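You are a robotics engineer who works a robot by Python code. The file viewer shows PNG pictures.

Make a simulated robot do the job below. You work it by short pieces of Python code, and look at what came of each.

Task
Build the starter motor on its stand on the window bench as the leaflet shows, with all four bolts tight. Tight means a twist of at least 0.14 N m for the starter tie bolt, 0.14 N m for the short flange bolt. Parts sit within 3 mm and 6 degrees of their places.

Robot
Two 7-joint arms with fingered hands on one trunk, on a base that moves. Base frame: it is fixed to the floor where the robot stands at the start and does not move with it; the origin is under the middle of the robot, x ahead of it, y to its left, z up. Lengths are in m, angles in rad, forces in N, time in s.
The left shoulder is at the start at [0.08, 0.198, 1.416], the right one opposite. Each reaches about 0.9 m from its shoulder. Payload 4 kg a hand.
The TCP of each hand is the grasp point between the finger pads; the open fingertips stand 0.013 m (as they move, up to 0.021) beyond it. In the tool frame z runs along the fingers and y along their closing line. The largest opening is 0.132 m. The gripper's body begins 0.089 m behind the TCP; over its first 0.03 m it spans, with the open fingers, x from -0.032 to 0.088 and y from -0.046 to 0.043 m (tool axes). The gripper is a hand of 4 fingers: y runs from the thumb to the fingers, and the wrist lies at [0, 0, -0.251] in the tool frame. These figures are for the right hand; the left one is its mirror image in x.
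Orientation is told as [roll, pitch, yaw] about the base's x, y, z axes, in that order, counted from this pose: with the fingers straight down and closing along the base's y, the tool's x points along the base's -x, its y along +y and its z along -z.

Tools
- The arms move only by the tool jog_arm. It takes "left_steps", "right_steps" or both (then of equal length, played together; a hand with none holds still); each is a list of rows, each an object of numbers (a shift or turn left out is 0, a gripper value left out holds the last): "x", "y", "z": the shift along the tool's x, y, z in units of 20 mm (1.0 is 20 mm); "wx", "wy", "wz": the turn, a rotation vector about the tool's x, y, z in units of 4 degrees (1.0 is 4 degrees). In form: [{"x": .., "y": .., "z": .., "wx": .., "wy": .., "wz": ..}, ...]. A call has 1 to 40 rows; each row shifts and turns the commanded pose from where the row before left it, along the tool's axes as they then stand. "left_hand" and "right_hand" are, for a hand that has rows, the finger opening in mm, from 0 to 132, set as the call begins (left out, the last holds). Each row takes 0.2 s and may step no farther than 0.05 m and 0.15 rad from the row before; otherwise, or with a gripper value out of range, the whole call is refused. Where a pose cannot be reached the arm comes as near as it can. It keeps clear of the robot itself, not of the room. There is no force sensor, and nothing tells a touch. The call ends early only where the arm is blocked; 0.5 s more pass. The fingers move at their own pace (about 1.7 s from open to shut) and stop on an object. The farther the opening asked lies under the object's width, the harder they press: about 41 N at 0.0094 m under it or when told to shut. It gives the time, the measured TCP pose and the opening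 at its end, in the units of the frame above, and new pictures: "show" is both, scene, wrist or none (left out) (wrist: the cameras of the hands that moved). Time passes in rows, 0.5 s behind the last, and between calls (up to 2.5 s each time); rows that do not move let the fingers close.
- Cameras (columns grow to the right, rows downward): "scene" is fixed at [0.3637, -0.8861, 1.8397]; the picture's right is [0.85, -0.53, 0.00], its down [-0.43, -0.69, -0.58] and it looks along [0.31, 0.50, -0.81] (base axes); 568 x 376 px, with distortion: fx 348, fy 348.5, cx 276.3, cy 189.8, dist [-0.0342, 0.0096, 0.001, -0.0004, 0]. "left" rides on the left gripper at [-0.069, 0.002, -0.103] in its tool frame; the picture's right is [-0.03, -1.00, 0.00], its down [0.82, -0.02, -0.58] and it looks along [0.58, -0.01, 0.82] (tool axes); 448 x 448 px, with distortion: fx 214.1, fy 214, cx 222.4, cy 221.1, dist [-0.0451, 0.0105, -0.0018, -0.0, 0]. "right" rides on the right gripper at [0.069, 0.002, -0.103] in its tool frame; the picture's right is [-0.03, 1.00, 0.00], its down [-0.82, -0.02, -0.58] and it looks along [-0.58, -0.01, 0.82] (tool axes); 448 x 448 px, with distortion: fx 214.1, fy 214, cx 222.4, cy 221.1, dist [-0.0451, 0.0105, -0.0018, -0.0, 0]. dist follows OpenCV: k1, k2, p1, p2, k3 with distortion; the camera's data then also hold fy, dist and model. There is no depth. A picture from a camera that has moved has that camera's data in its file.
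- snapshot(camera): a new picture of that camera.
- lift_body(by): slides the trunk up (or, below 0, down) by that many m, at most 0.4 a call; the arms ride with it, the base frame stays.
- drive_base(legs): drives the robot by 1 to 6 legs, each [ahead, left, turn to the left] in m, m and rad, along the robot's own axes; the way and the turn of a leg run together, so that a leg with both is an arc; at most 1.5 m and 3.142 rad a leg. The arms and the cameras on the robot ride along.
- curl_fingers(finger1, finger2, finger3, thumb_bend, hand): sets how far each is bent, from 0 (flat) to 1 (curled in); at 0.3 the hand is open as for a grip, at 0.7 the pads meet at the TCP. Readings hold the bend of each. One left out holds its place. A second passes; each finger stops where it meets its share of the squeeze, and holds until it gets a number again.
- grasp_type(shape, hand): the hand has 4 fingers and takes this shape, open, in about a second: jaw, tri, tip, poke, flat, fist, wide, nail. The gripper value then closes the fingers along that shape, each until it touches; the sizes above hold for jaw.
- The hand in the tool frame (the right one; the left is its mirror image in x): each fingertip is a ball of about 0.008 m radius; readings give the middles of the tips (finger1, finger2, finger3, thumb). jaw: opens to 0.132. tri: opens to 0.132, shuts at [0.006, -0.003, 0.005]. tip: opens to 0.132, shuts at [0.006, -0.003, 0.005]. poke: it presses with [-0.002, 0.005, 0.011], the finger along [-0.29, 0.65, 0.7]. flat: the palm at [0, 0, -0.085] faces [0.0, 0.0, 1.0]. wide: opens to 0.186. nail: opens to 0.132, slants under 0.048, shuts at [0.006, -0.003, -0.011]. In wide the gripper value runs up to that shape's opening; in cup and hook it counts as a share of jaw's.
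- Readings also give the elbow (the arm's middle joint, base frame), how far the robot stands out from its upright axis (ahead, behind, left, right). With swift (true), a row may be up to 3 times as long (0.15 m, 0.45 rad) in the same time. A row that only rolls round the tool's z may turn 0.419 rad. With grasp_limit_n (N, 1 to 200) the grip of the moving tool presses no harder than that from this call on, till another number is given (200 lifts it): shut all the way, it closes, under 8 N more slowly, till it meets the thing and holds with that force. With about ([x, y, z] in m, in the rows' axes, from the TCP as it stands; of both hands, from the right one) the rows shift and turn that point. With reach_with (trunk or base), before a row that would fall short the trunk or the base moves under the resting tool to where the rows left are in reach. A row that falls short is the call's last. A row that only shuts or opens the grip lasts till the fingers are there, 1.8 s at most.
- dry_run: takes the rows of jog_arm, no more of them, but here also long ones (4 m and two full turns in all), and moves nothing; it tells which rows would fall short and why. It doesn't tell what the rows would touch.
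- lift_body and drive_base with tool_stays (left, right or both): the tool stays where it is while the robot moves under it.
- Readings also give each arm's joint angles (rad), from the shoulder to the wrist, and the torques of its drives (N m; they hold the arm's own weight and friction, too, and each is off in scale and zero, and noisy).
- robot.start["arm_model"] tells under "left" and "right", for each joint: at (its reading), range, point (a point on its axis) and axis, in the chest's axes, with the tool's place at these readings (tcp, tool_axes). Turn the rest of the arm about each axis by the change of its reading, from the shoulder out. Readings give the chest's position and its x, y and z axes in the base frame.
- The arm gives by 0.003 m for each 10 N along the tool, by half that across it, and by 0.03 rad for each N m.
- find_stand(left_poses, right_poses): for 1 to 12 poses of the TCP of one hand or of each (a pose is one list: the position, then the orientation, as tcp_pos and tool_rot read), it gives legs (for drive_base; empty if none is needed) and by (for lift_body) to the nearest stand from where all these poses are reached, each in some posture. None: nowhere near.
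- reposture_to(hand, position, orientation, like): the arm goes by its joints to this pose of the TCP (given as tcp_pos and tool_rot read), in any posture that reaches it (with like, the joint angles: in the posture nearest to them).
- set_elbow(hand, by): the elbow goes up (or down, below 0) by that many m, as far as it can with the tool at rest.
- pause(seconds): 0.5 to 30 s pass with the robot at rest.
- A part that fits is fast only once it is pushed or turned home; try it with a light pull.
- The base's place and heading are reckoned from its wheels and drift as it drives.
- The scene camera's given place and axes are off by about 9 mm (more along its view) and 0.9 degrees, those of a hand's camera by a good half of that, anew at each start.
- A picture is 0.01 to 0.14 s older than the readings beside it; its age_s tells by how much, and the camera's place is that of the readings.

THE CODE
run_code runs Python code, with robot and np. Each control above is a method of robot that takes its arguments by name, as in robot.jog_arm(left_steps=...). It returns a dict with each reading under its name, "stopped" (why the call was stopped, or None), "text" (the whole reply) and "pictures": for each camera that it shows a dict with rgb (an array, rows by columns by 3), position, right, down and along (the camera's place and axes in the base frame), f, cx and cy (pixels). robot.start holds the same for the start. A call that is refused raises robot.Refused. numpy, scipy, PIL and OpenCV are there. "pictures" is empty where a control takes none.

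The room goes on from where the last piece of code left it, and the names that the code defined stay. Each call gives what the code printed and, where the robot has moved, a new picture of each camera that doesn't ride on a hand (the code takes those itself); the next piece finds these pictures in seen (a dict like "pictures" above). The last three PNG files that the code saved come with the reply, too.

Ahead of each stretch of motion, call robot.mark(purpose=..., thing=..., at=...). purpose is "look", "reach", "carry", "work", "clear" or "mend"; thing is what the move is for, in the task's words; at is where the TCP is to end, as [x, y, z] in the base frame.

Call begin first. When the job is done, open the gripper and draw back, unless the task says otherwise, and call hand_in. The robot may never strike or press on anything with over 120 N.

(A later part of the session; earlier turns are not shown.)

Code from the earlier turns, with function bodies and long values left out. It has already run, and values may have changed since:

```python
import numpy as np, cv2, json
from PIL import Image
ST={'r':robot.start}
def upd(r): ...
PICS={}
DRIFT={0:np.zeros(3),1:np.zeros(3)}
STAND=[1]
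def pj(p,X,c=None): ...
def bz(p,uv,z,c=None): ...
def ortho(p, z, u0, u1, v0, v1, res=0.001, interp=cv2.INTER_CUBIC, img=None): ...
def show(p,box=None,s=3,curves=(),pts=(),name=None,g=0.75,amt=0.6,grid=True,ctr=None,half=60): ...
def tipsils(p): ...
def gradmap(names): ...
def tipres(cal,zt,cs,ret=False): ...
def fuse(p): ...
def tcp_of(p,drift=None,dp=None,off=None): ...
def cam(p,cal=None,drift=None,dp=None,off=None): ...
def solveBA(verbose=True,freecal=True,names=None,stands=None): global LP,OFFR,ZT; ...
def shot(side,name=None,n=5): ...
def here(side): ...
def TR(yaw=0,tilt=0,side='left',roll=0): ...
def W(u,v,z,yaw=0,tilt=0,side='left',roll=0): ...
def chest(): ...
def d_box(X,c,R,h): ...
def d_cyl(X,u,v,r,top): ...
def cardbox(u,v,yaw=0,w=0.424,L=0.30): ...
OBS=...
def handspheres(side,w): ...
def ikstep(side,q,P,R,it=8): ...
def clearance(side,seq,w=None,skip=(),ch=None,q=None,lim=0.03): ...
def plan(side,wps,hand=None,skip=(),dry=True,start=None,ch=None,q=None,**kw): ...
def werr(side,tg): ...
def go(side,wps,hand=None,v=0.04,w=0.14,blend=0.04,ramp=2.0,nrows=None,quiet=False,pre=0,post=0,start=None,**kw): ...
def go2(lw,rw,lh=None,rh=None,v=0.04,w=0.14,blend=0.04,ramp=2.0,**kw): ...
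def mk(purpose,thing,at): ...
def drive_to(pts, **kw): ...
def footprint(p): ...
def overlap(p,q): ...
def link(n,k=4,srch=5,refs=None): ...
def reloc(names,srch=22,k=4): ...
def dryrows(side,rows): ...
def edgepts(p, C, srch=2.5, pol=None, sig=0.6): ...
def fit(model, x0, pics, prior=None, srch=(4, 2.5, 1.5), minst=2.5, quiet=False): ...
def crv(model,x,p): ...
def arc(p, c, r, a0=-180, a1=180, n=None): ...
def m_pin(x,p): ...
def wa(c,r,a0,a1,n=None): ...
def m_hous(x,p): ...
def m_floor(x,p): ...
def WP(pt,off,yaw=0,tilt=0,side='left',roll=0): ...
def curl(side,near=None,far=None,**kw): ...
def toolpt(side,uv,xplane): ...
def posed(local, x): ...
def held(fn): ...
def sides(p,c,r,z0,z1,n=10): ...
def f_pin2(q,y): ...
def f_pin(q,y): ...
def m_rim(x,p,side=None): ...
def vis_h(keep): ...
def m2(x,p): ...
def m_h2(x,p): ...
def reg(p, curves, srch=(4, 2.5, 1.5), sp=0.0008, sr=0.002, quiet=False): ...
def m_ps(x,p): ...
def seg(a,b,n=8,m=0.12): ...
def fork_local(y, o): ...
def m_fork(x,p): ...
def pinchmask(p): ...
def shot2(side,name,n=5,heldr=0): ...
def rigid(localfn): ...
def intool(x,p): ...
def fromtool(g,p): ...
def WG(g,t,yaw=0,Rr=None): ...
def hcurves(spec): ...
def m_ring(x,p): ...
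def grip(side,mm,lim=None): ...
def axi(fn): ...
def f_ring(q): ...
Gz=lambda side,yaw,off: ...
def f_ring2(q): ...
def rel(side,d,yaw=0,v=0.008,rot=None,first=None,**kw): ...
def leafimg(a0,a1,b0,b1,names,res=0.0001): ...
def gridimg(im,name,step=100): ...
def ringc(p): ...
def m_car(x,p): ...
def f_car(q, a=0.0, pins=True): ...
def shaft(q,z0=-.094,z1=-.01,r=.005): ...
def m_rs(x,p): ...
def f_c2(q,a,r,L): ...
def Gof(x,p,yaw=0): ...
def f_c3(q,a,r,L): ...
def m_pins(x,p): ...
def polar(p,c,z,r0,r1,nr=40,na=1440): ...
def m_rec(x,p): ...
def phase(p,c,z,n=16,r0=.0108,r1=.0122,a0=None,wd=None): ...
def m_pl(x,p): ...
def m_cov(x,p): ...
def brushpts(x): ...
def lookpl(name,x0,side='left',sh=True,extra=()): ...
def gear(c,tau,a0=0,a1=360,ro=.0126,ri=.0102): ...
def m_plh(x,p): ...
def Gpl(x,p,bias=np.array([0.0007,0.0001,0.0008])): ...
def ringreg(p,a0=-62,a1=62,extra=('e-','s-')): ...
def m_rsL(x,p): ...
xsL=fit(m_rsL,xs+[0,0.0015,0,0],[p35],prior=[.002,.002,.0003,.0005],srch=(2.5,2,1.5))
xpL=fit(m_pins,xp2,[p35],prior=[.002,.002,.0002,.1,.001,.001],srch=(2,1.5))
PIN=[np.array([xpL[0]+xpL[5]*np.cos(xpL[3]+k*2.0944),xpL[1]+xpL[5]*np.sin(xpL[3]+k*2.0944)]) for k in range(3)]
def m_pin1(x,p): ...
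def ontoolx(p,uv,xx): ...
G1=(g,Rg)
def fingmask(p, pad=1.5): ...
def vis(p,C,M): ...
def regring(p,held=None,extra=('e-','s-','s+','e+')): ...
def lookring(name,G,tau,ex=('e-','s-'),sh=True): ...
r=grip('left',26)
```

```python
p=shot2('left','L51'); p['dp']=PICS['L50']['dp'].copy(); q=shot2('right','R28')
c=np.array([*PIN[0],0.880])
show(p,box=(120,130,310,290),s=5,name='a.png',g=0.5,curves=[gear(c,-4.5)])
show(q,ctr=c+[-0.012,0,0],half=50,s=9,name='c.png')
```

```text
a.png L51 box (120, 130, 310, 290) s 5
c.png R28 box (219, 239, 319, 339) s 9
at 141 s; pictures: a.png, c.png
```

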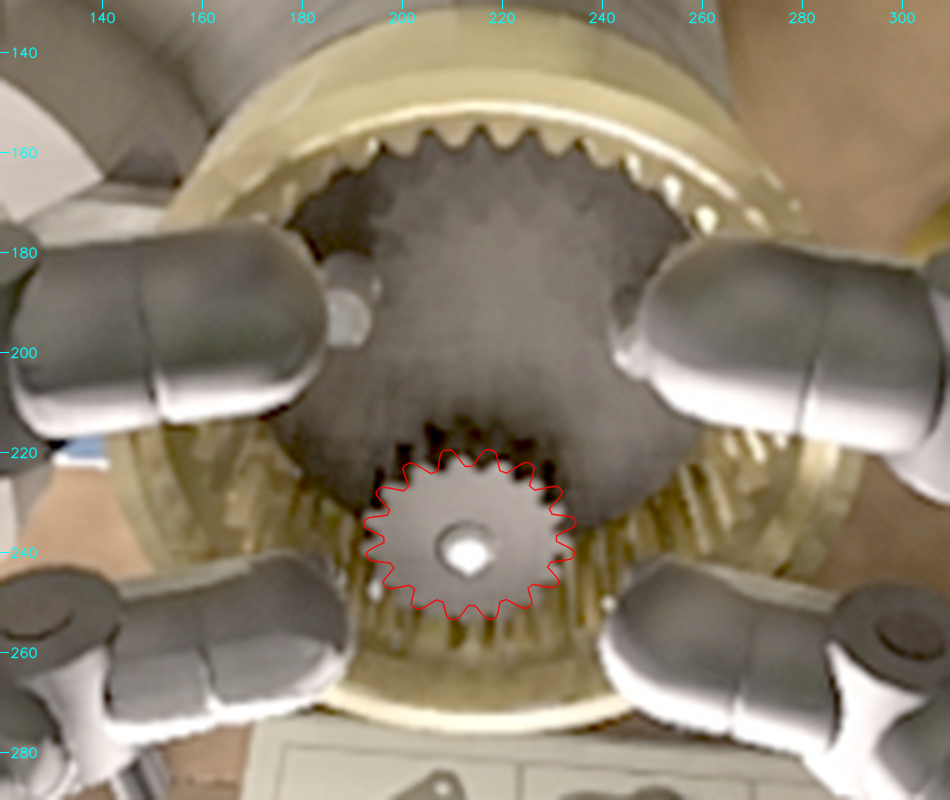

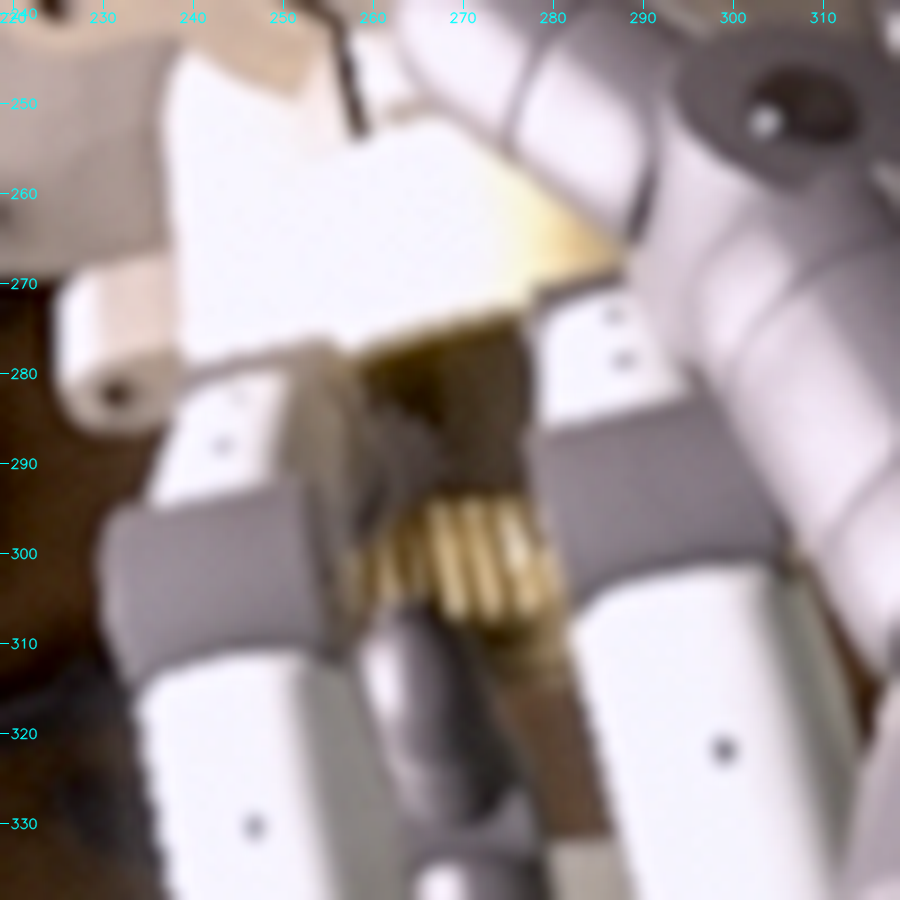

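```python
xs=xsL; xp=xpL; RC=xsL[:2].copy()
C,CR=chest(); print(C)
def chat(u,v,dz=0): 
    C,CR=chest(); return (np.array([u+0.0025,v,C[2]+dz]),np.eye(3))
lw=[W(0.641,-0.465,0.925,-10),W(0.66,-0.24,0.93,-80)]
rw=[W(0.61,-0.57,0.935,0,0,'right')]
ql=plan('left',lw,hand=36); qr=plan('right',rw,hand=36)
for vb in (0.12,0.2):
    d=np.array([0.255,vb,0])-[C[0]-0.0025,C[1],0]; print('vb',vb,d)
    sl=(lw[-1][0]+d,lw[-1][1]); sr=(rw[-1][0]+d,rw[-1][1])
    plan('left',[W(0.70,0.385,0.90,-90),W(0.7113,0.364,0.80,-90),W(0.7113,0.364,0.765,-90)],hand=36,start=sl,ch=chat(0.255,vb),q=ql,skip=('bench',))
    plan('right',[W(0.5176,0.172,0.85,0,0,'right'),W(0.5176,0.172,0.765,0,0,'right')],hand=36,start=sr,ch=chat(0.255,vb),q=qr,skip=('bench',))
for n,p in PICS.items():
    for nm,c in (('pl2',[0.5356,0.172,0.77]),('pl3',[0.7113,0.3458,0.77])):
        uv=pj(p,np.array(c))[0]; o,Q=cam(p); dd=np.linalg.norm(o-c)
        if (uv>5).all() and (uv<443).all() and (c-o)@Q[:,2]>0 and dd<0.45: print(n,nm,uv.round(),dd.round(3))
```

```text
[ 0.3314 -0.3967  1.4184]
left 13 rows; every row is in reach | close: {('hand', 'motor'): (-0.01, 0), ('hand', 'boss'): (0.02, 0)} of 26 | ik 0.0002 [-0.15 -0.64  0.72  1.81  2.21  2.43 -0.59]
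right 12 rows; every row is in reach | close: {} of 17 | ik 0.0001 [-0.13 -0.94  0.92  1.82  2.32  2.27  0.87]
vb 0.12 [-0.0739  0.5167  0.    ]
left 10 rows;  | close: {('hand', 'card'): (0.007, 6), ('arm', 'card'): (0.011, 28)} of 29 | ik 0.0002 [ 0.12 -0.01  0.29  1.12  2.63  1.69 -0.64]
right 10 rows;  | close: {} of 32 | ik 0.0002 [-0.94 -0.28  0.4   1.3   2.62  1.72  1.99]
vb 0.2 [-0.0739  0.5967  0.    ]
left 9 rows;  | close: {('hand', 'card'): (0.013, 24), ('arm', 'card'): (0.011, 24)} of 25 | ik 0.0002 [-0.09  0.    0.27  1.15  2.62  1.7  -0.43]
right 9 rows;  | close: {} of 25 | ik 0.0002 [-0.75 -0.48  0.44  1.45  2.63  1.69  1.81]
L3 pl2 [404. 125.] 0.383
L5 pl2 [106.   7.] 0.26
L5 pl3 [181. 239.] 0.316
L6 pl2 [105.   8.] 0.259
L6 pl3 [180. 239.] 0.317
L7 pl3 [101. 221.] 0.243
L8 pl3 [101. 221.] 0.243
L9 pl3 [ 85. 240.] 0.22
L10 pl3 [105. 214.] 0.256
L11 pl3 [191. 288.] 0.239
L12 pl3 [190. 310.] 0.266
L13 pl3 [189. 310.] 0.266
L14 pl2 [ 20. 101.] 0.235
L14 pl3 [202. 285.] 0.291
L39 pl2 [372. 393.] 0.439
L40 pl2 [371. 393.] 0.439
L41 pl2 [372. 392.] 0.44
L42 pl2 [366. 385.] 0.44
L43 pl2 [360. 371.] 0.45
L44 pl2 [254. 417.] 0.45
L45 pl2 [256. 423.] 0.447
L46 pl2 [254. 411.] 0.449
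at 141 s; pictures: scene
```

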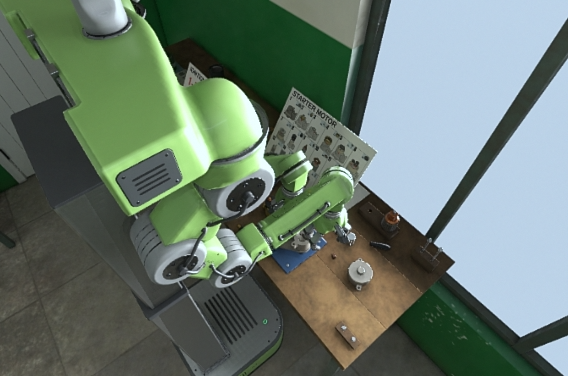

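```python
def orth2(n,z,u0,u1,v0,v1,res,name,marks=()):
    im=ortho(PICS[n],z,u0,u1,v0,v1,res); im=(255*(im/255.)**0.65).astype(np.uint8).copy()
    for u in np.arange(np.ceil(u0*50)/50,u1,0.02):
        y=int((u1-u)/res); cv2.line(im,(0,y),(8,y),(0,255,255),1); cv2.putText(im,'%.2f'%u,(10,y+4),0,0.4,(0,255,255),1,cv2.LINE_AA)
    for v in np.arange(np.ceil(v0*25)/25,v1,0.04):
        x=int((v1-v)/res); cv2.line(im,(x,0),(x,8),(0,255,255),1); cv2.putText(im,'%.2f'%v,(x-14,20),0,0.4,(0,255,255),1,cv2.LINE_AA)
    for u,v in marks: cv2.drawMarker(im,(int((v1-v)/res),int((u1-u)/res)),(255,0,0),cv2.MARKER_CROSS,11,1)
    Image.fromarray(im).save(name)
orth2('L5',0.765,0.48,1.03,0.05,0.62,0.0006,'a.png',[(0.5356,0.172),(0.7113,0.3458)])
show(PICS['L5'],s=2,name='b.png')
show(PICS['L3'],s=2,name='c.png')
```

```text
b.png L5 box (0, 0, 448, 448) s 2
c.png L3 box (0, 0, 448, 448) s 2
at 141 s; pictures: a.png, b.png, c.png
```

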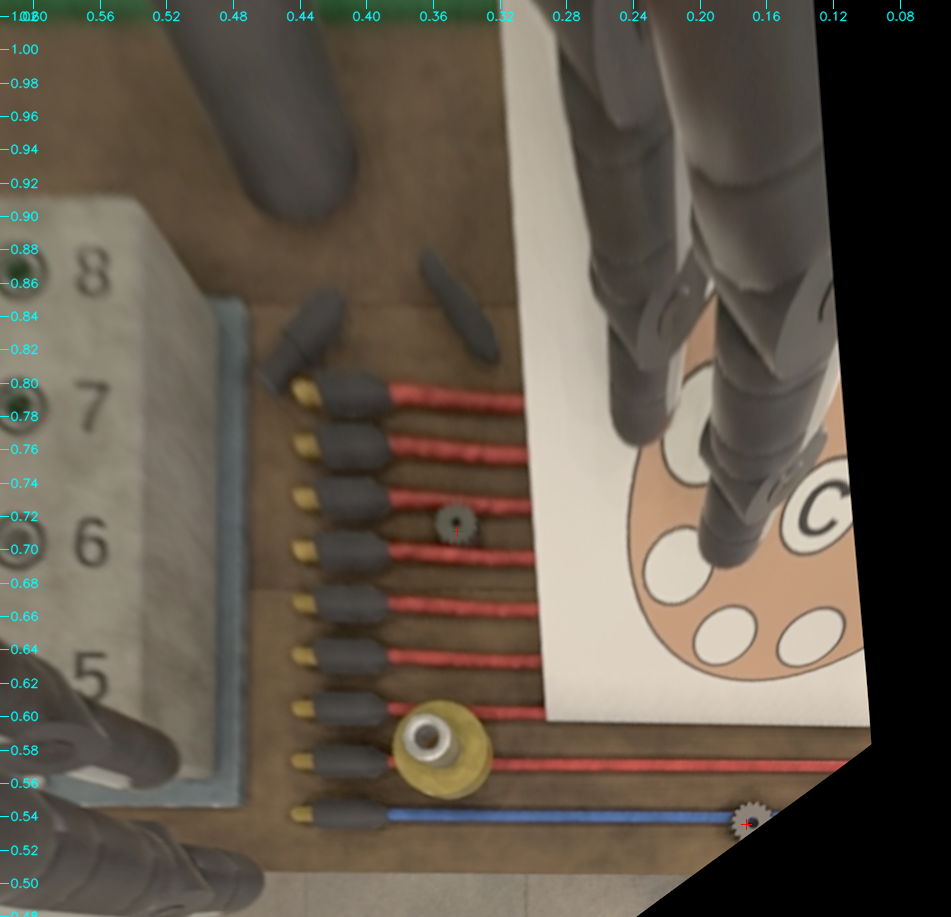

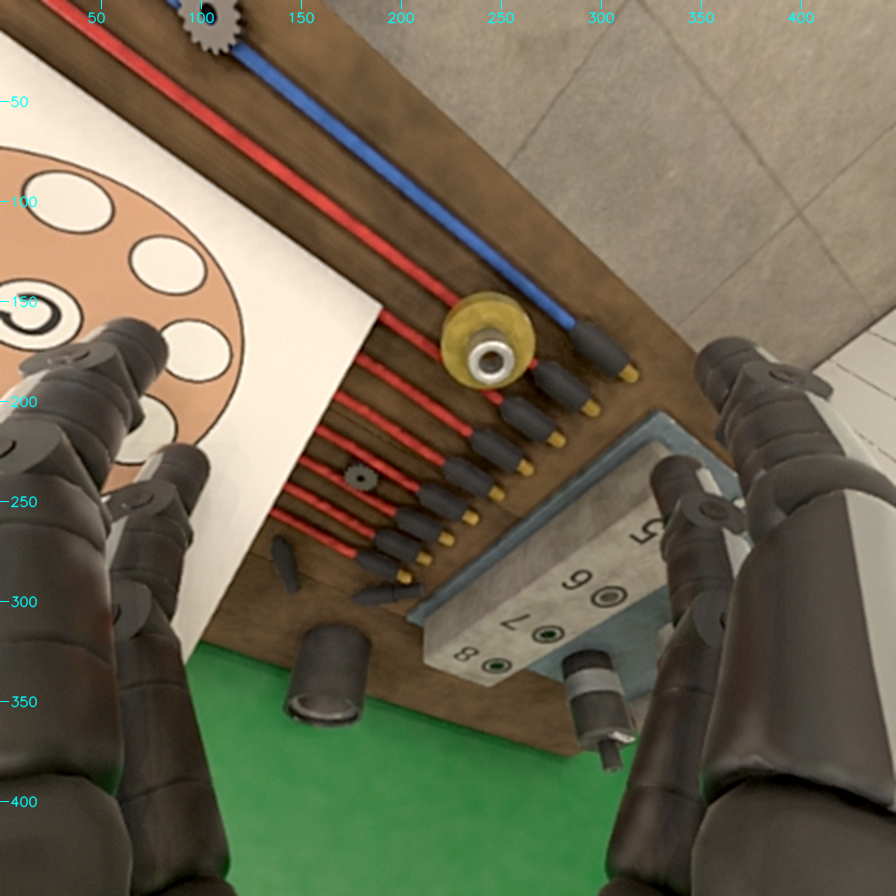

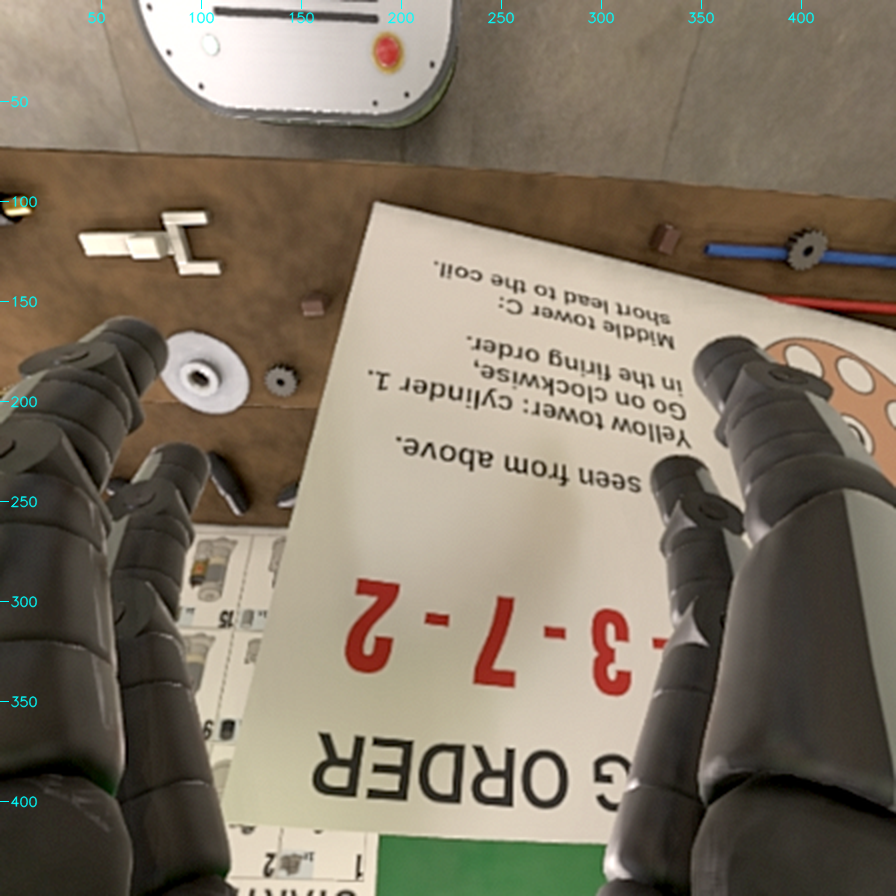

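```python
for n,nm in (('L9','a.png'),('L11','b.png'),('L14','c.png')):
    orth2(n,0.769,0.63,0.80,0.27,0.47,0.0002,nm,[(0.7113,0.3458)]); print(n,cam(PICS[n])[0],PICS[n]['dp']*1000,PICS[n]['stand'])
```

```text
L9 [0.546  0.3108 0.9114] [0. 0. 0. 0. 0. 0.] 2
L11 [0.5149 0.3482 0.9064] [0. 0. 0. 0. 0. 0.] 2
L14 [0.4833 0.3148 0.9486] [0. 0. 0. 0. 0. 0.] 2
at 141 s; pictures: a.png, b.png, c.png
```

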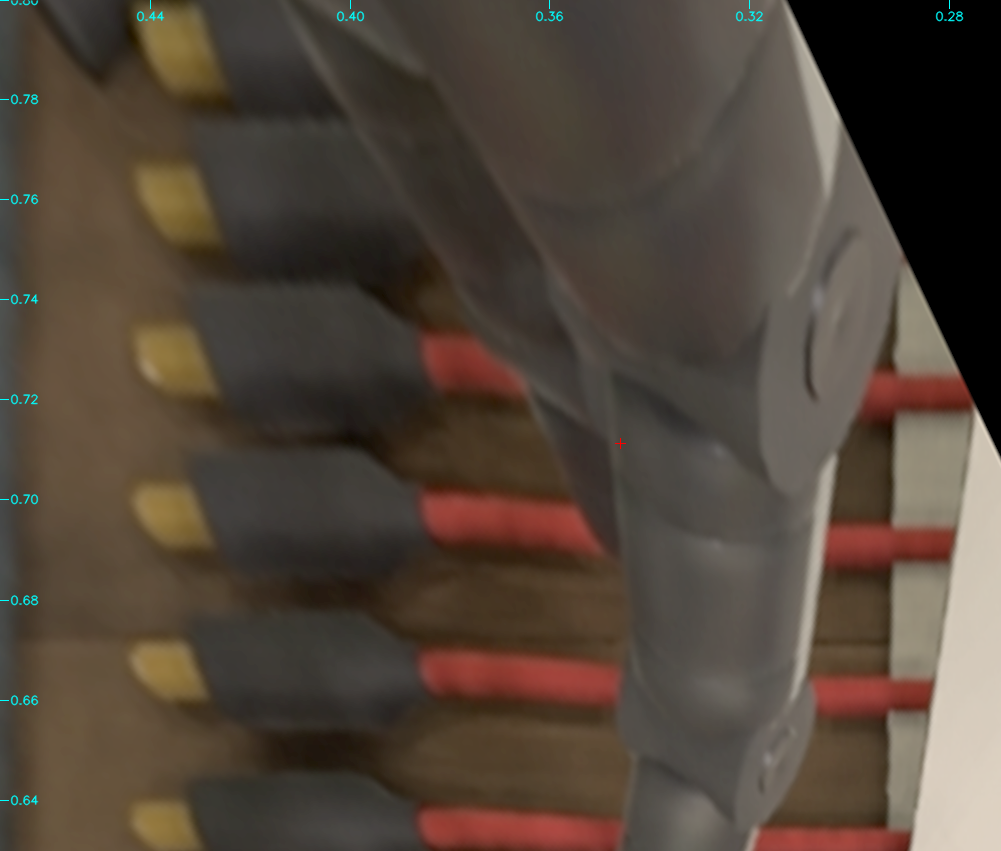

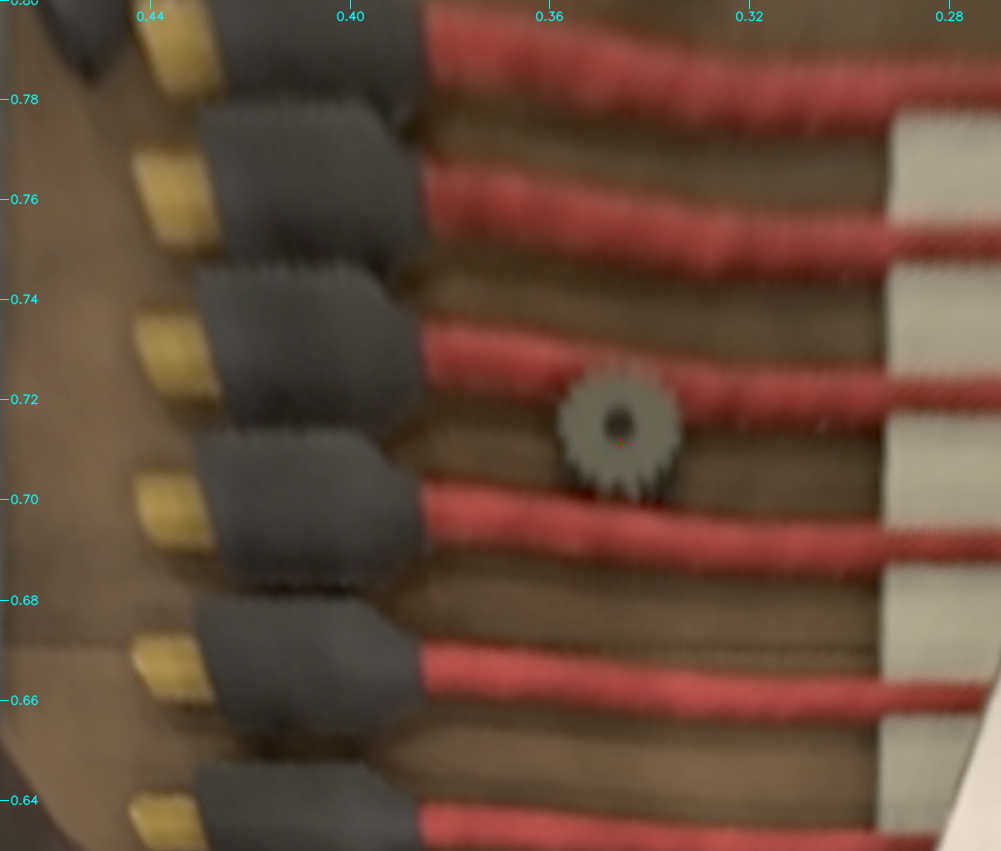

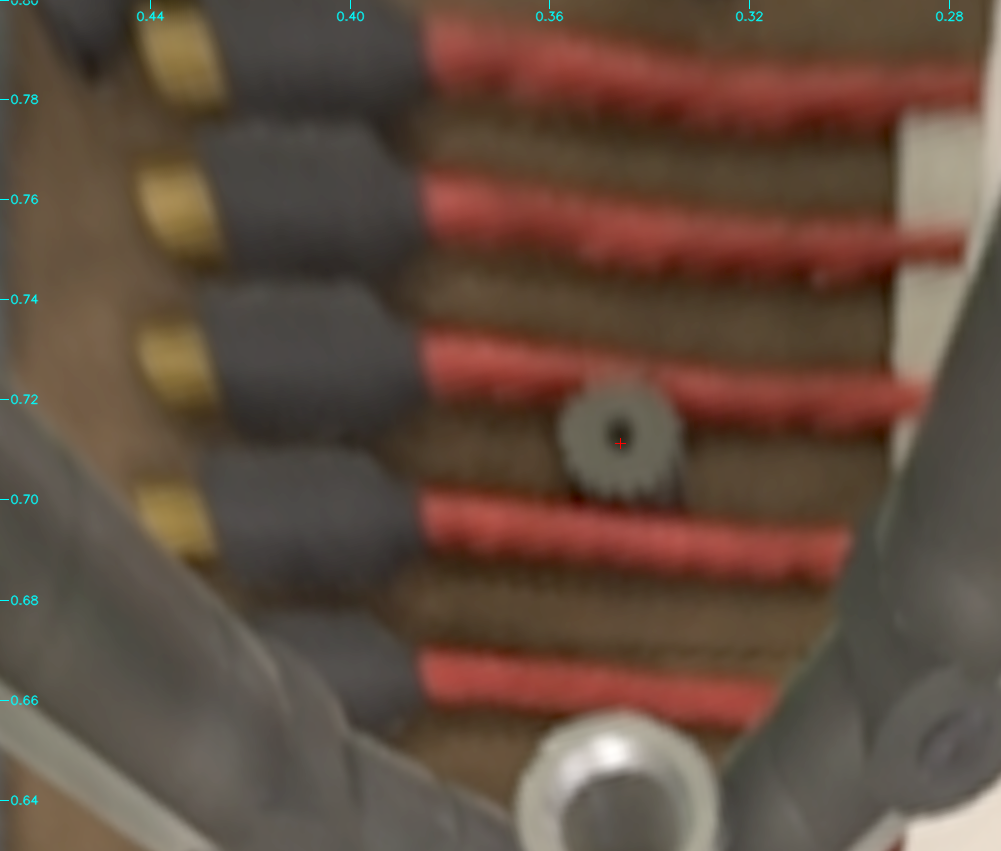

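```python
print(TR(-90,8)[:,2], TR(0,8)[:,2])
OBS['cover']=('cyl',0.6479,-0.2501,0.035,0.773)
lw=[W(0.6415,-0.473,0.92,-3),W(0.66,-0.24,0.93,-80)]
rw=[W(0.60,-0.57,0.935,0,0,'right')]
mk('clear','planet gear',lw[-1][0])
r=upd(robot.grasp_type(shape='nail',hand='right'))
r=go2(lw,rw,lh=36,rh=36,blend=0.02)
C,CR=chest(); print(C)
```

```text
[ 0.     -0.1392 -0.9903] [ 0.1392  0.     -0.9903]
left 13 rows; at [ 0.6595 -0.2409  0.9308] err mm [-0.5 -0.9  0.8] deg [-0.27 -0.19  0.14] grip 0.0362 q [-0.159, -0.632, 0.71, 1.819, 2.215, 2.429, -0.59]
right 13 rows; at [ 0.5999 -0.568   0.9349] err mm [-0.1  2.  -0.1] deg [-0.11  0.05 -0.17] grip 0.036 q [-0.15, -0.953, 0.881, 1.876, 2.318, 2.271, 0.897]
[ 0.3308 -0.3951  1.4183]
at 145 s; pictures: scene
```

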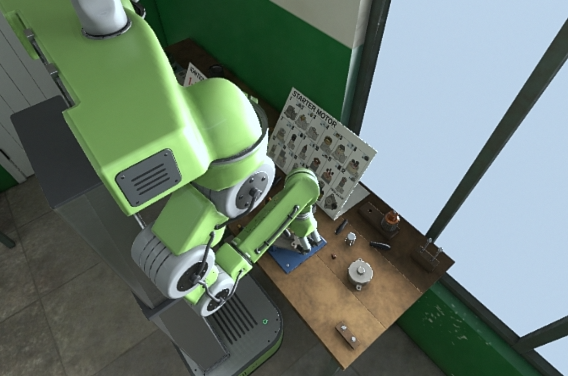

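```python
mk('reach','planet gears',[0.7113,0.33,0.76])
r=drive_to([(0.245,-0.35),(0.245,0.19)])
print(r['robot x, y, heading'],here('left')[0],here('right')[0])
```

```text
stand 4 chest [0.2456 0.1807 1.418 ] heading 0.114
[0.227, 0.2114, 0.114] [0.5741 0.3392 0.93  ] [0.5163 0.0106 0.9343]
at 149 s; pictures: scene
```

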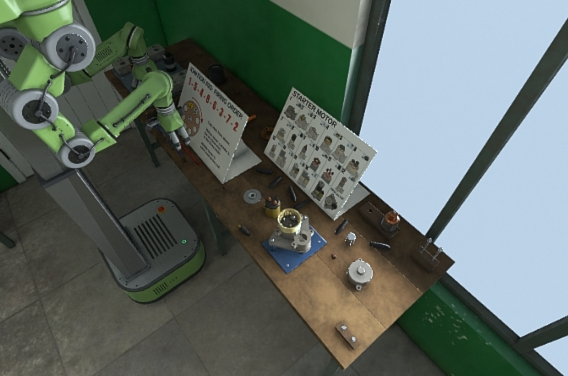

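```python
p=shot2('left','L52'); q=shot2('right','R29')
for k in (p,q): k['mask']=np.where(fingmask(k,3)>0,0,k['mask']).astype(np.uint8)
reloc(['L52','R29'])
print(DRIFT[STAND[0]],chest()[0])
show(p,s=2,name='a.png',pts=[[0.7125,0.346,0.77],[0.5356,0.172,0.77]]); show(q,s=2,name='b.png',pts=[[0.7125,0.346,0.77],[0.5356,0.172,0.77],[0.5355,0.076,0.778]])
```

```text
L52 [('S0', 5, [-0.4, -0.3]), ('L32', 5, [0.3, 0.3]), ('L43', 14, [0.4, 0.2]), ('L36', 0, None)]
R29 [('L3', 9, [-0.7, 1.8]), ('L2', 11, [-0.6, 1.8]), ('S0', 7, [-1.2, 1.2]), ('L1', 17, [-0.6, 1.7])]
L52 [('S0', 5, [0.8, -0.9]), ('L32', 9, [0.1, 0.6]), ('L43', 16, [0.1, 0.1]), ('L36', 5, [-0.0, -0.8])]
R29 [('L3', 8, [-0.1, 0.1]), ('L2', 13, [-0.0, 0.0]), ('S0', 5, [-0.5, -0.5]), ('L1', 18, [-0.0, -0.1])]
drift 4 [-1.8  1.9  2.7]
L52 [ 0.3 -0.3  0.2 -0.2 -0.3  0.9]
R29 [-0.3  0.3 -0.1 -0.3 -0.2 -0. ]
[-0.0018  0.0019  0.0027] [0.2454 0.1823 1.418 ]
a.png L52 box (0, 0, 448, 448) s 2
b.png R29 box (0, 0, 448, 448) s 2
at 149 s; pictures: a.png, b.png
```

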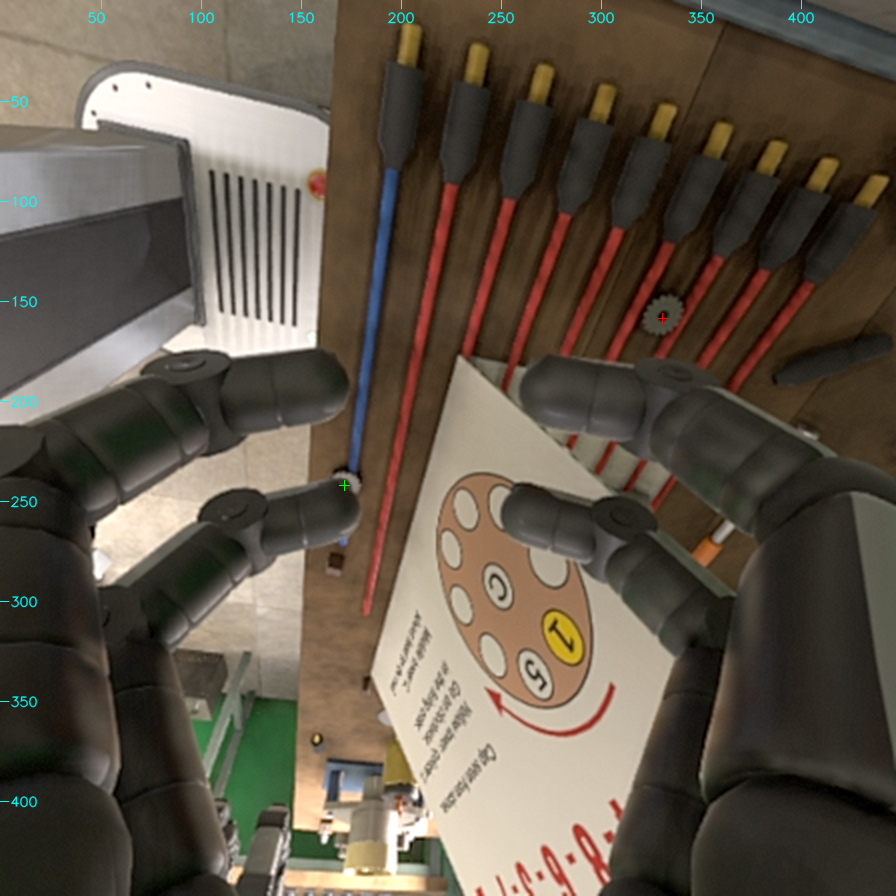

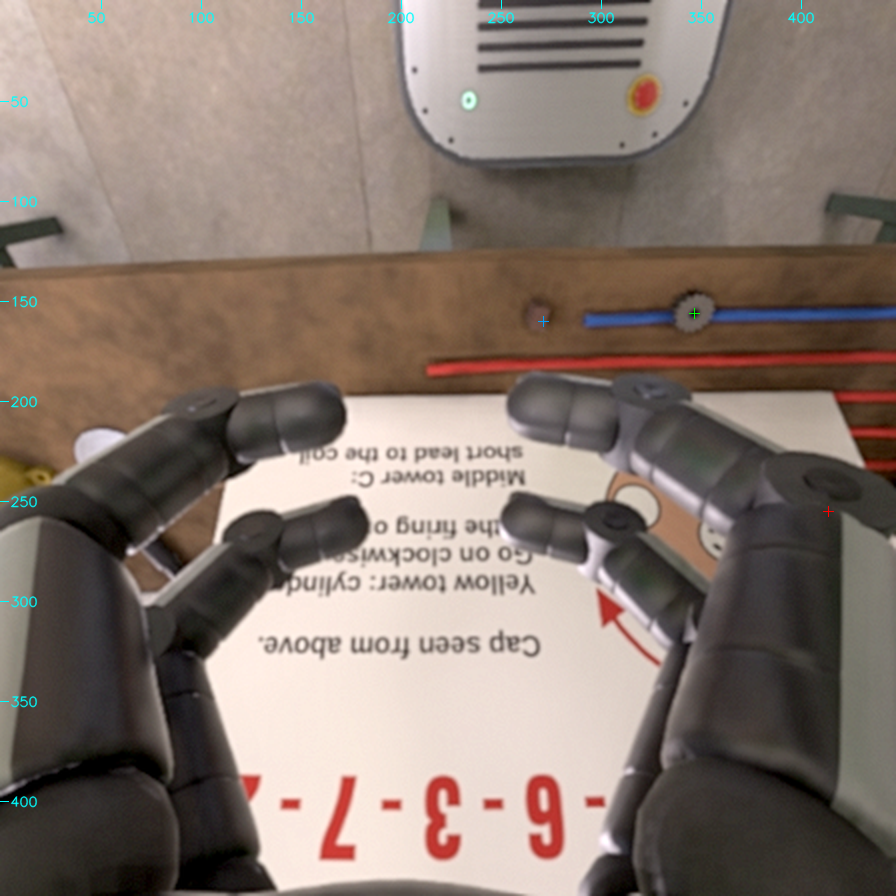

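```python
p=PICS['L52']; q=PICS['R29']
c3=bz(p,np.array([330.8,156.5]),0.77); t3,_=phase(p,c3,0.77)
pl3=fit(m_pl,[*c3,np.radians(t3)],[p],prior=[.003,.003,.0002,.2],srch=(1.5,1.2)); print(phase(p,pl3[:2],0.77),np.degrees(pl3[3]))
c2=bz(q,np.array([346.5,155.8]),0.77); t2,_=phase(q,c2,0.77)
pl2=fit(m_pl,[*c2,np.radians(t2)],[q],prior=[.003,.003,.0002,.2],srch=(1.5,1.2)); print(phase(q,pl2[:2],0.77),np.degrees(pl2[3]))
print('L5 pl2',bz(PICS['L5'],np.array([104,6.5]),0.77),phase(PICS['L3'],bz(PICS['L3'],np.array([403.5,124.5]),0.77),0.77))
show(p,ctr=pl3[:3],half=30,s=12,name='a.png',curves=[gear(pl3[:3],np.degrees(pl3[3]))],g=0.6); show(q,ctr=pl2[:3],half=30,s=12,name='b.png',curves=[gear(pl2[:3],np.degrees(pl2[3]))])
# card edge
print([bz(p,np.array(k,float),0.762).round(4) for k in [(230.5,178),(255,182),(325,236)]])
```

```text
fit [712.1 347.7 770.  150.1] +- [0.17 0.12 0.2  6.18] rms px 0.26 n 165
(np.float64(8.068036920505948), np.float64(0.07904410001954584)) 8.599049860078171
fit [535.5 172.2 770.  193.4] +- [0.15 0.18 0.2  6.22] rms px 0.31 n 159
(np.float64(11.240284833888724), np.float64(0.022737405063376778)) 11.082610200305377
L5 pl2 [0.5361 0.1707 0.77  ] (np.float64(-10.651635161587025), np.float64(0.03959697071004812))
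a.png L52 box (301, 127, 361, 187) s 12
b.png R29 box (316, 126, 376, 186) s 12
[array([0.6005, 0.2916, 0.762 ]), array([0.6335, 0.2931, 0.762 ]), array([0.7707, 0.2285, 0.762 ])]
at 149 s; pictures: a.png, b.png
```

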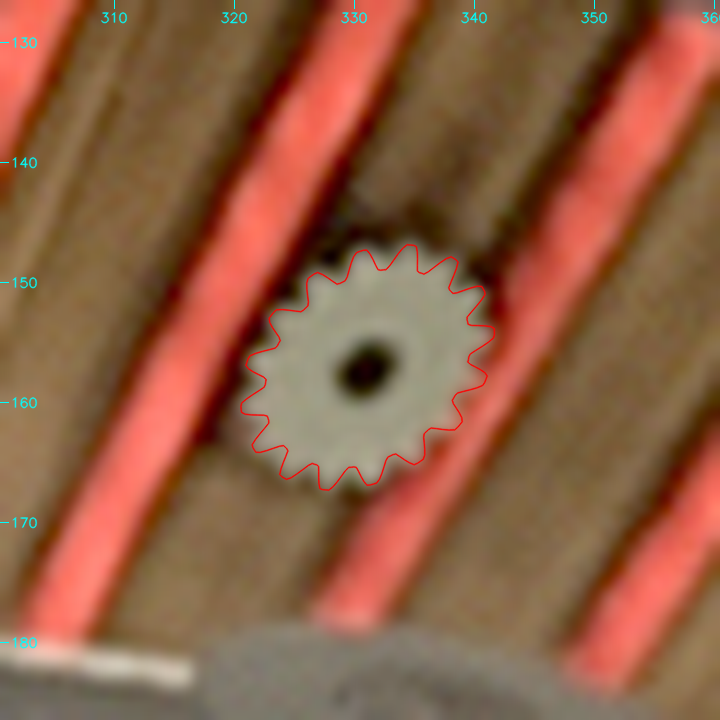

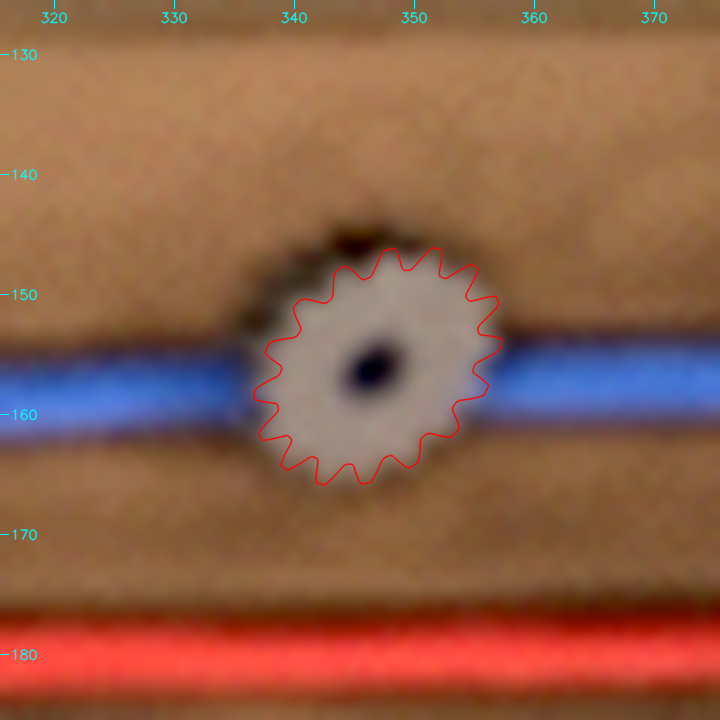

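```python
print([ontoolx(PICS['R29'],(414,241),xx).round(4) for xx in (0.028,0.03,0.032)],PICS['R29']['tips'])
print([ontoolx(PICS['L46'],(50,214),xx).round(4) for xx in (-0.028,-0.03,-0.032)],PICS['L46']['tips'])
_hs0=globals().get('_hs0',handspheres)
def handspheres(side,w):
    if ST['r'][side+'_shape']!='nail' or w>0.05: return _hs0(side,w)
    m=-1 if side=='left' else 1; S=[]
    for sx in (-1,1):
        for sy in (-1,1):
            tip=np.array([sx*.018,sy*(w/2+.008),-.011]); k1=tip+[0,sy*.0215,-.009]; k2=np.array([sx*.018,sy*(0.05+w*0.4),-.046]); b=np.array([sx*.018,sy*.033,-.09])
            S+=[np.r_[tip+(k1-tip)*t,.008+.003*t] for t in (0,.5,1)]+[np.r_[k1+(k2-k1)*t,.011+.003*t] for t in (.33,.66)]+[np.r_[k2+(b-k2)*t,.014] for t in (0,.25,.5,.75,1)]
    return np.array(S+list(_hs0(side,w)[-11:]))
NLn=np.array([-0.018,0.0,-0.011]); NR=np.array([-0.018,0.0,-0.011])
l3=WP([*pl3[:2],0.769],NLn,-94,8); r2=WP([*pl2[:2],0.769],NR,-6.2,0,'right')
up=lambda w,dz,d=(0,0): (w[0]+[d[0],d[1],dz],w[1])
lw=[W(0.62,0.385,0.90,-90,6),up(l3,0.075,(-0.005,0.035)),up(l3,0.03,(0,0.002)),up(l3,0.016)]
rw=[up(r2,0.09,(0,-0.02)),up(r2,0.016)]
plan('left',lw,hand=36,skip=('bench',),blend=0.025); plan('right',rw,hand=36,skip=('bench',))
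plan('left',[l3],hand=36,skip=('bench',),start=lw[-1])
```

```text
[array([ 0.028 ,  0.0603, -0.0511]), array([ 0.03  ,  0.0577, -0.0534]), array([ 0.032 ,  0.055 , -0.0556])] [[ 0.0179  0.0256 -0.0108]
 [-0.0178  0.0254 -0.011 ]
 [-0.0178 -0.0251 -0.0093]
 [ 0.0174 -0.0262 -0.0118]]
[array([-0.028 ,  0.0455, -0.0441]), array([-0.03  ,  0.0427, -0.047 ]), array([-0.032 ,  0.0399, -0.0499])] [[-0.0176  0.0045 -0.0095]
 [ 0.0179  0.0182 -0.0113]
 [ 0.0177 -0.0183 -0.0095]
 [-0.0178 -0.0081 -0.0102]]
left 9 rows; every row is in reach | close: {('hand', 'card'): (0.008, 24), ('arm', 'card'): (0.012, 24)} of 25 | ik 0.0003 [-0.04  0.03  0.28  1.13  2.75  1.74 -0.58]
right 8 rows; every row is in reach | close: {} of 24 | ik 0.0002 [-0.77 -0.41  0.42  1.45  2.6   1.75  1.92]
left 2 rows;  | close: {('hand', 'card'): (0.007, 0), ('arm', 'card'): (0.009, 1)} of 2 | ik 0.0001 [-0.04  0.09  0.19  1.11  2.78  1.67 -0.56]
at 149 s; pictures: scene
```

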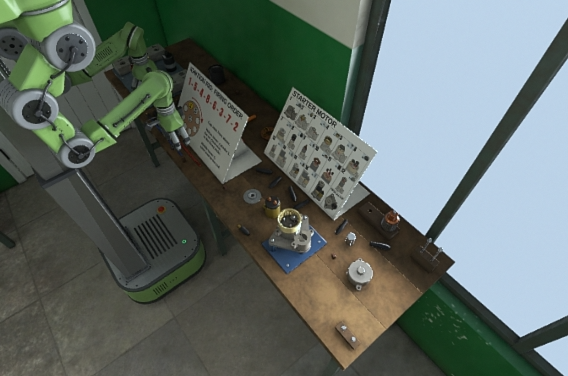

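```python
p=PICS['L52']; _,cc,Rr,hh=OBS['card']
corn=np.array([cc+Rr@np.array([-hh[0],a*hh[1],b*hh[2]]) for a,b in ((1,-1),(1,1),(-1,1),(-1,-1),(1,-1))]); print(corn)
E=np.concatenate([np.linspace(corn[i],corn[i+1],30) for i in (3,0)])
show(p,box=(170,150,400,380),s=4,name='a.png',curves=[E])
sc=shot('scene','S1') if False else None
show(PICS['R29'],s=2,name='b.png',curves=[E,np.linspace(corn[2],corn[3],30)])
```

```text
[[ 0.5917  0.298   0.761 ]
 [ 0.7452  0.2968  1.0269]
 [ 0.7418 -0.1272  1.0269]
 [ 0.5883 -0.126   0.761 ]
 [ 0.5917  0.298   0.761 ]]
a.png L52 box (170, 150, 400, 380) s 4
b.png R29 box (0, 0, 448, 448) s 2
at 149 s; pictures: a.png, b.png
```

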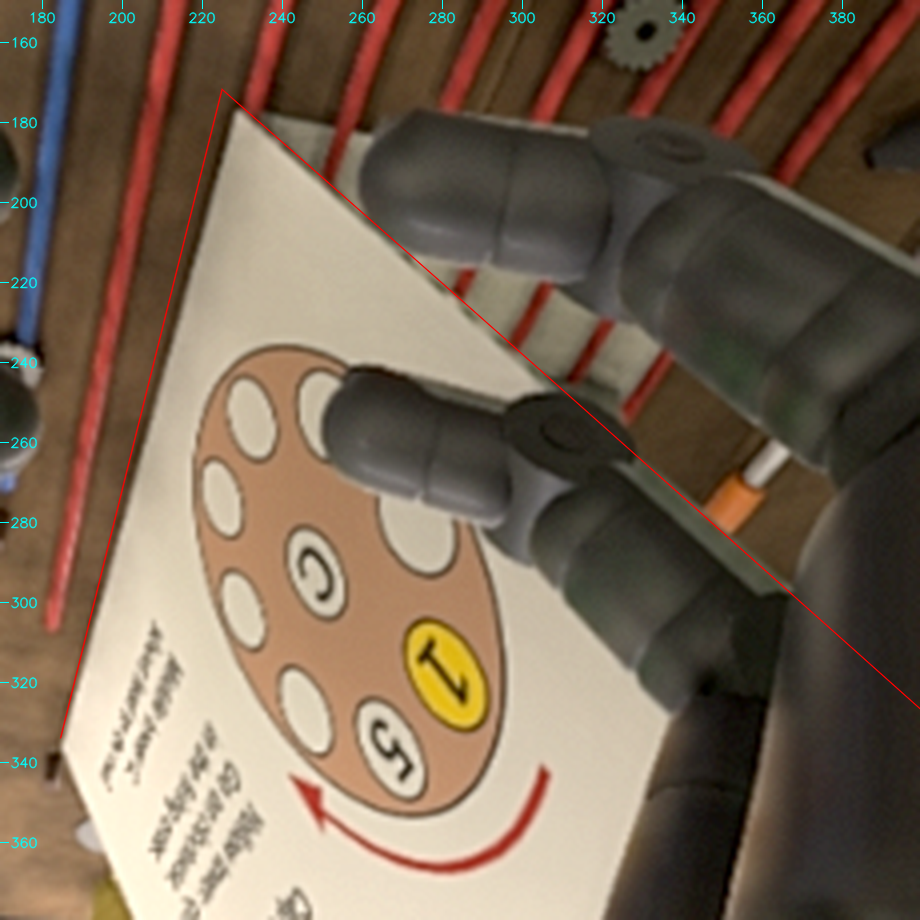

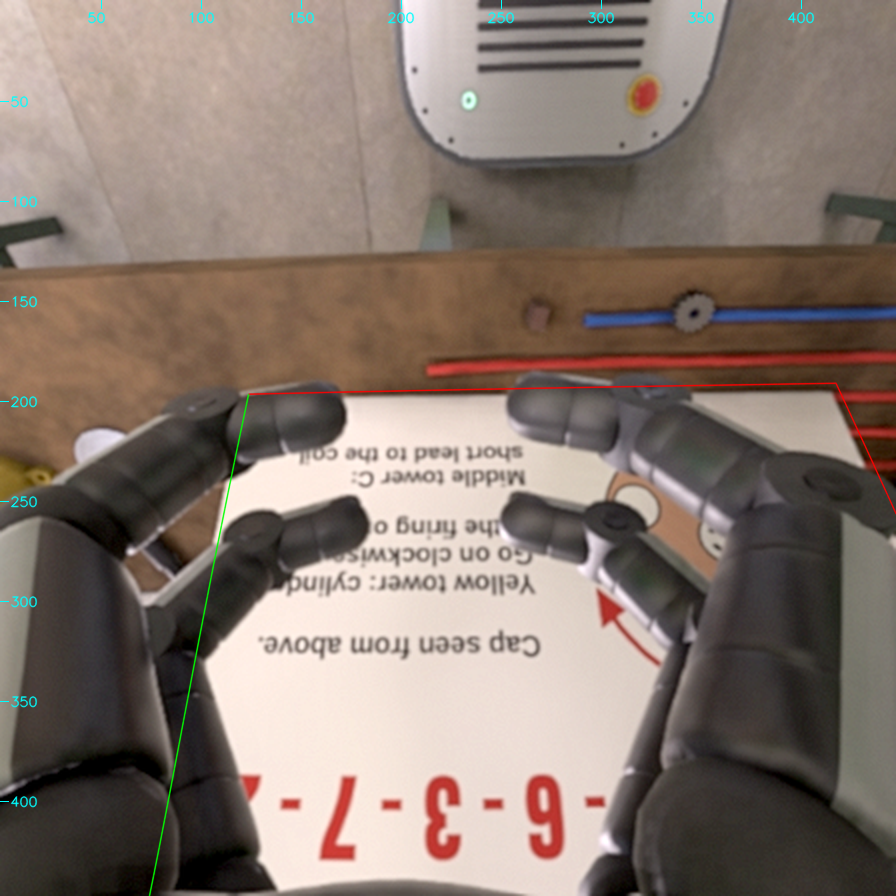

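```python
l3=WP([*pl3[:2],0.769],NLn,-94,9)
lw=[W(0.62,0.385,0.90,-90,6),up(l3,0.075,(-0.005,0.035)),up(l3,0.032,(0,0.002)),up(l3,0.012)]
rw=[up(r2,0.09,(0,-0.02)),up(r2,0.012)]
mk('reach','planet gears',l3[0])
r=go2(lw,rw,v=0.03,blend=0.025,ramp=2.5)
```

```text
left 11 rows; at [0.7121 0.3292 0.7717] err mm [ 1.4  1.  -1.2] deg [-0.05 -0.06  0.08] grip 0.0362 q [-0.038, 0.037, 0.267, 1.119, 2.777, 1.716, -0.579]
right 11 rows; at [0.5187 0.1755 0.7694] err mm [ 1.1  1.4 -0.6] deg [-0.24  0.09 -0.01] grip 0.0361 q [-0.78, -0.394, 0.391, 1.45, 2.601, 1.745, 1.925]
at 152 s; pictures: scene
```

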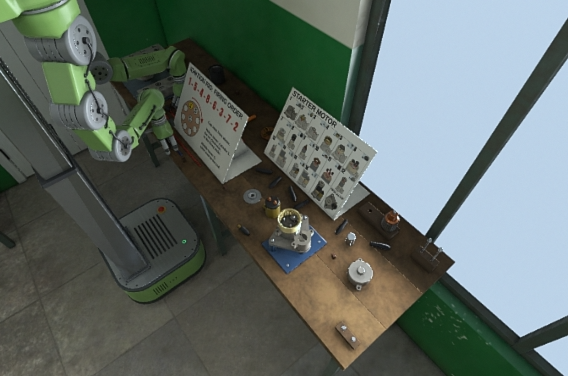

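```python
def lookpl(name,x0,side='left',sh='b.png',extra=(),pair=(1,2)):
    p=shot2(side,name); p['mask']=np.where(fingmask(p,3)>0,0,p['mask']).astype(np.uint8); lk=link(name); solveBA(1,False,[name],[]); print(lk)
    if len(extra): reg(p,extra)
    x=fit(m_pl,x0,[p],prior=[.003,.003,.0002,.2],srch=(3,2,1.5,1.2)); print('tau',np.degrees(x[3]), phase(p,x[:2],x[2]))
    P,R=tcp_of(p); T=[P+R@p['tips'][i] for i in pair]; print('planet in tool',R.T@(x[:3]-P),'tcp',P,'tips',np.round(T,4),p['tips'][list(pair)],'planet-tipmid',x[:3]-np.mean(T,0))
    if sh: show(p,ctr=x[:3],half=100,s=4,name=sh,curves=[gear(x[:3],np.degrees(x[3]))]+tipsils(p))
    return p,x
p,x3=lookpl('L53',pl3,'left','a.png',pair=(0,3)); q,x2=lookpl('R30',pl2,'right','b.png')
```

```text
L53 [0. 0. 0. 0. 0. 0.]
[('L52', 0, None), ('L32', 0, None), ('L36', 0, None), ('L34', 0, None)]
fit [712.3 346.7 770.2 158. ] +- [0.05 0.14 0.18 3.49] rms px 0.29 n 172
tau 9.055290123079459 (np.float64(8.18579632086016), np.float64(0.26596498652420836))
planet in tool [-0.0175  0.0011 -0.0013] tcp [0.7121 0.3292 0.7717] tips [[0.6879 0.3502 0.7802]
 [0.7395 0.3474 0.7802]] [[-0.0177  0.0256 -0.0114]
 [-0.0184 -0.0261 -0.0115]] planet-tipmid [-0.0014 -0.0021 -0.01  ]
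a.png L53 box (113, 85, 313, 285) s 4
R30 [0. 0. 0. 0. 0. 0.]
[('L3', 0, None), ('L52', 0, None), ('S0', 0, None), ('R29', 0, None)]
fit [536.1 172.2 770.1 207.2] +- [0.19 0.07 0.19 4.97] rms px 0.3 n 167
tau 11.86939020094381 (np.float64(10.92052792881306), np.float64(0.12391074922563063))
planet in tool [-0.0177 -0.0014 -0.0007] tcp [0.5187 0.1755 0.7694] tips [[0.5391 0.1989 0.7802]
 [0.5337 0.1487 0.7788]] [[-0.0178  0.0254 -0.011 ]
 [-0.0178 -0.0251 -0.0093]] planet-tipmid [-0.0003 -0.0016 -0.0094]
b.png R30 box (113, 148, 313, 348) s 4
at 152 s; pictures: a.png, b.png
```

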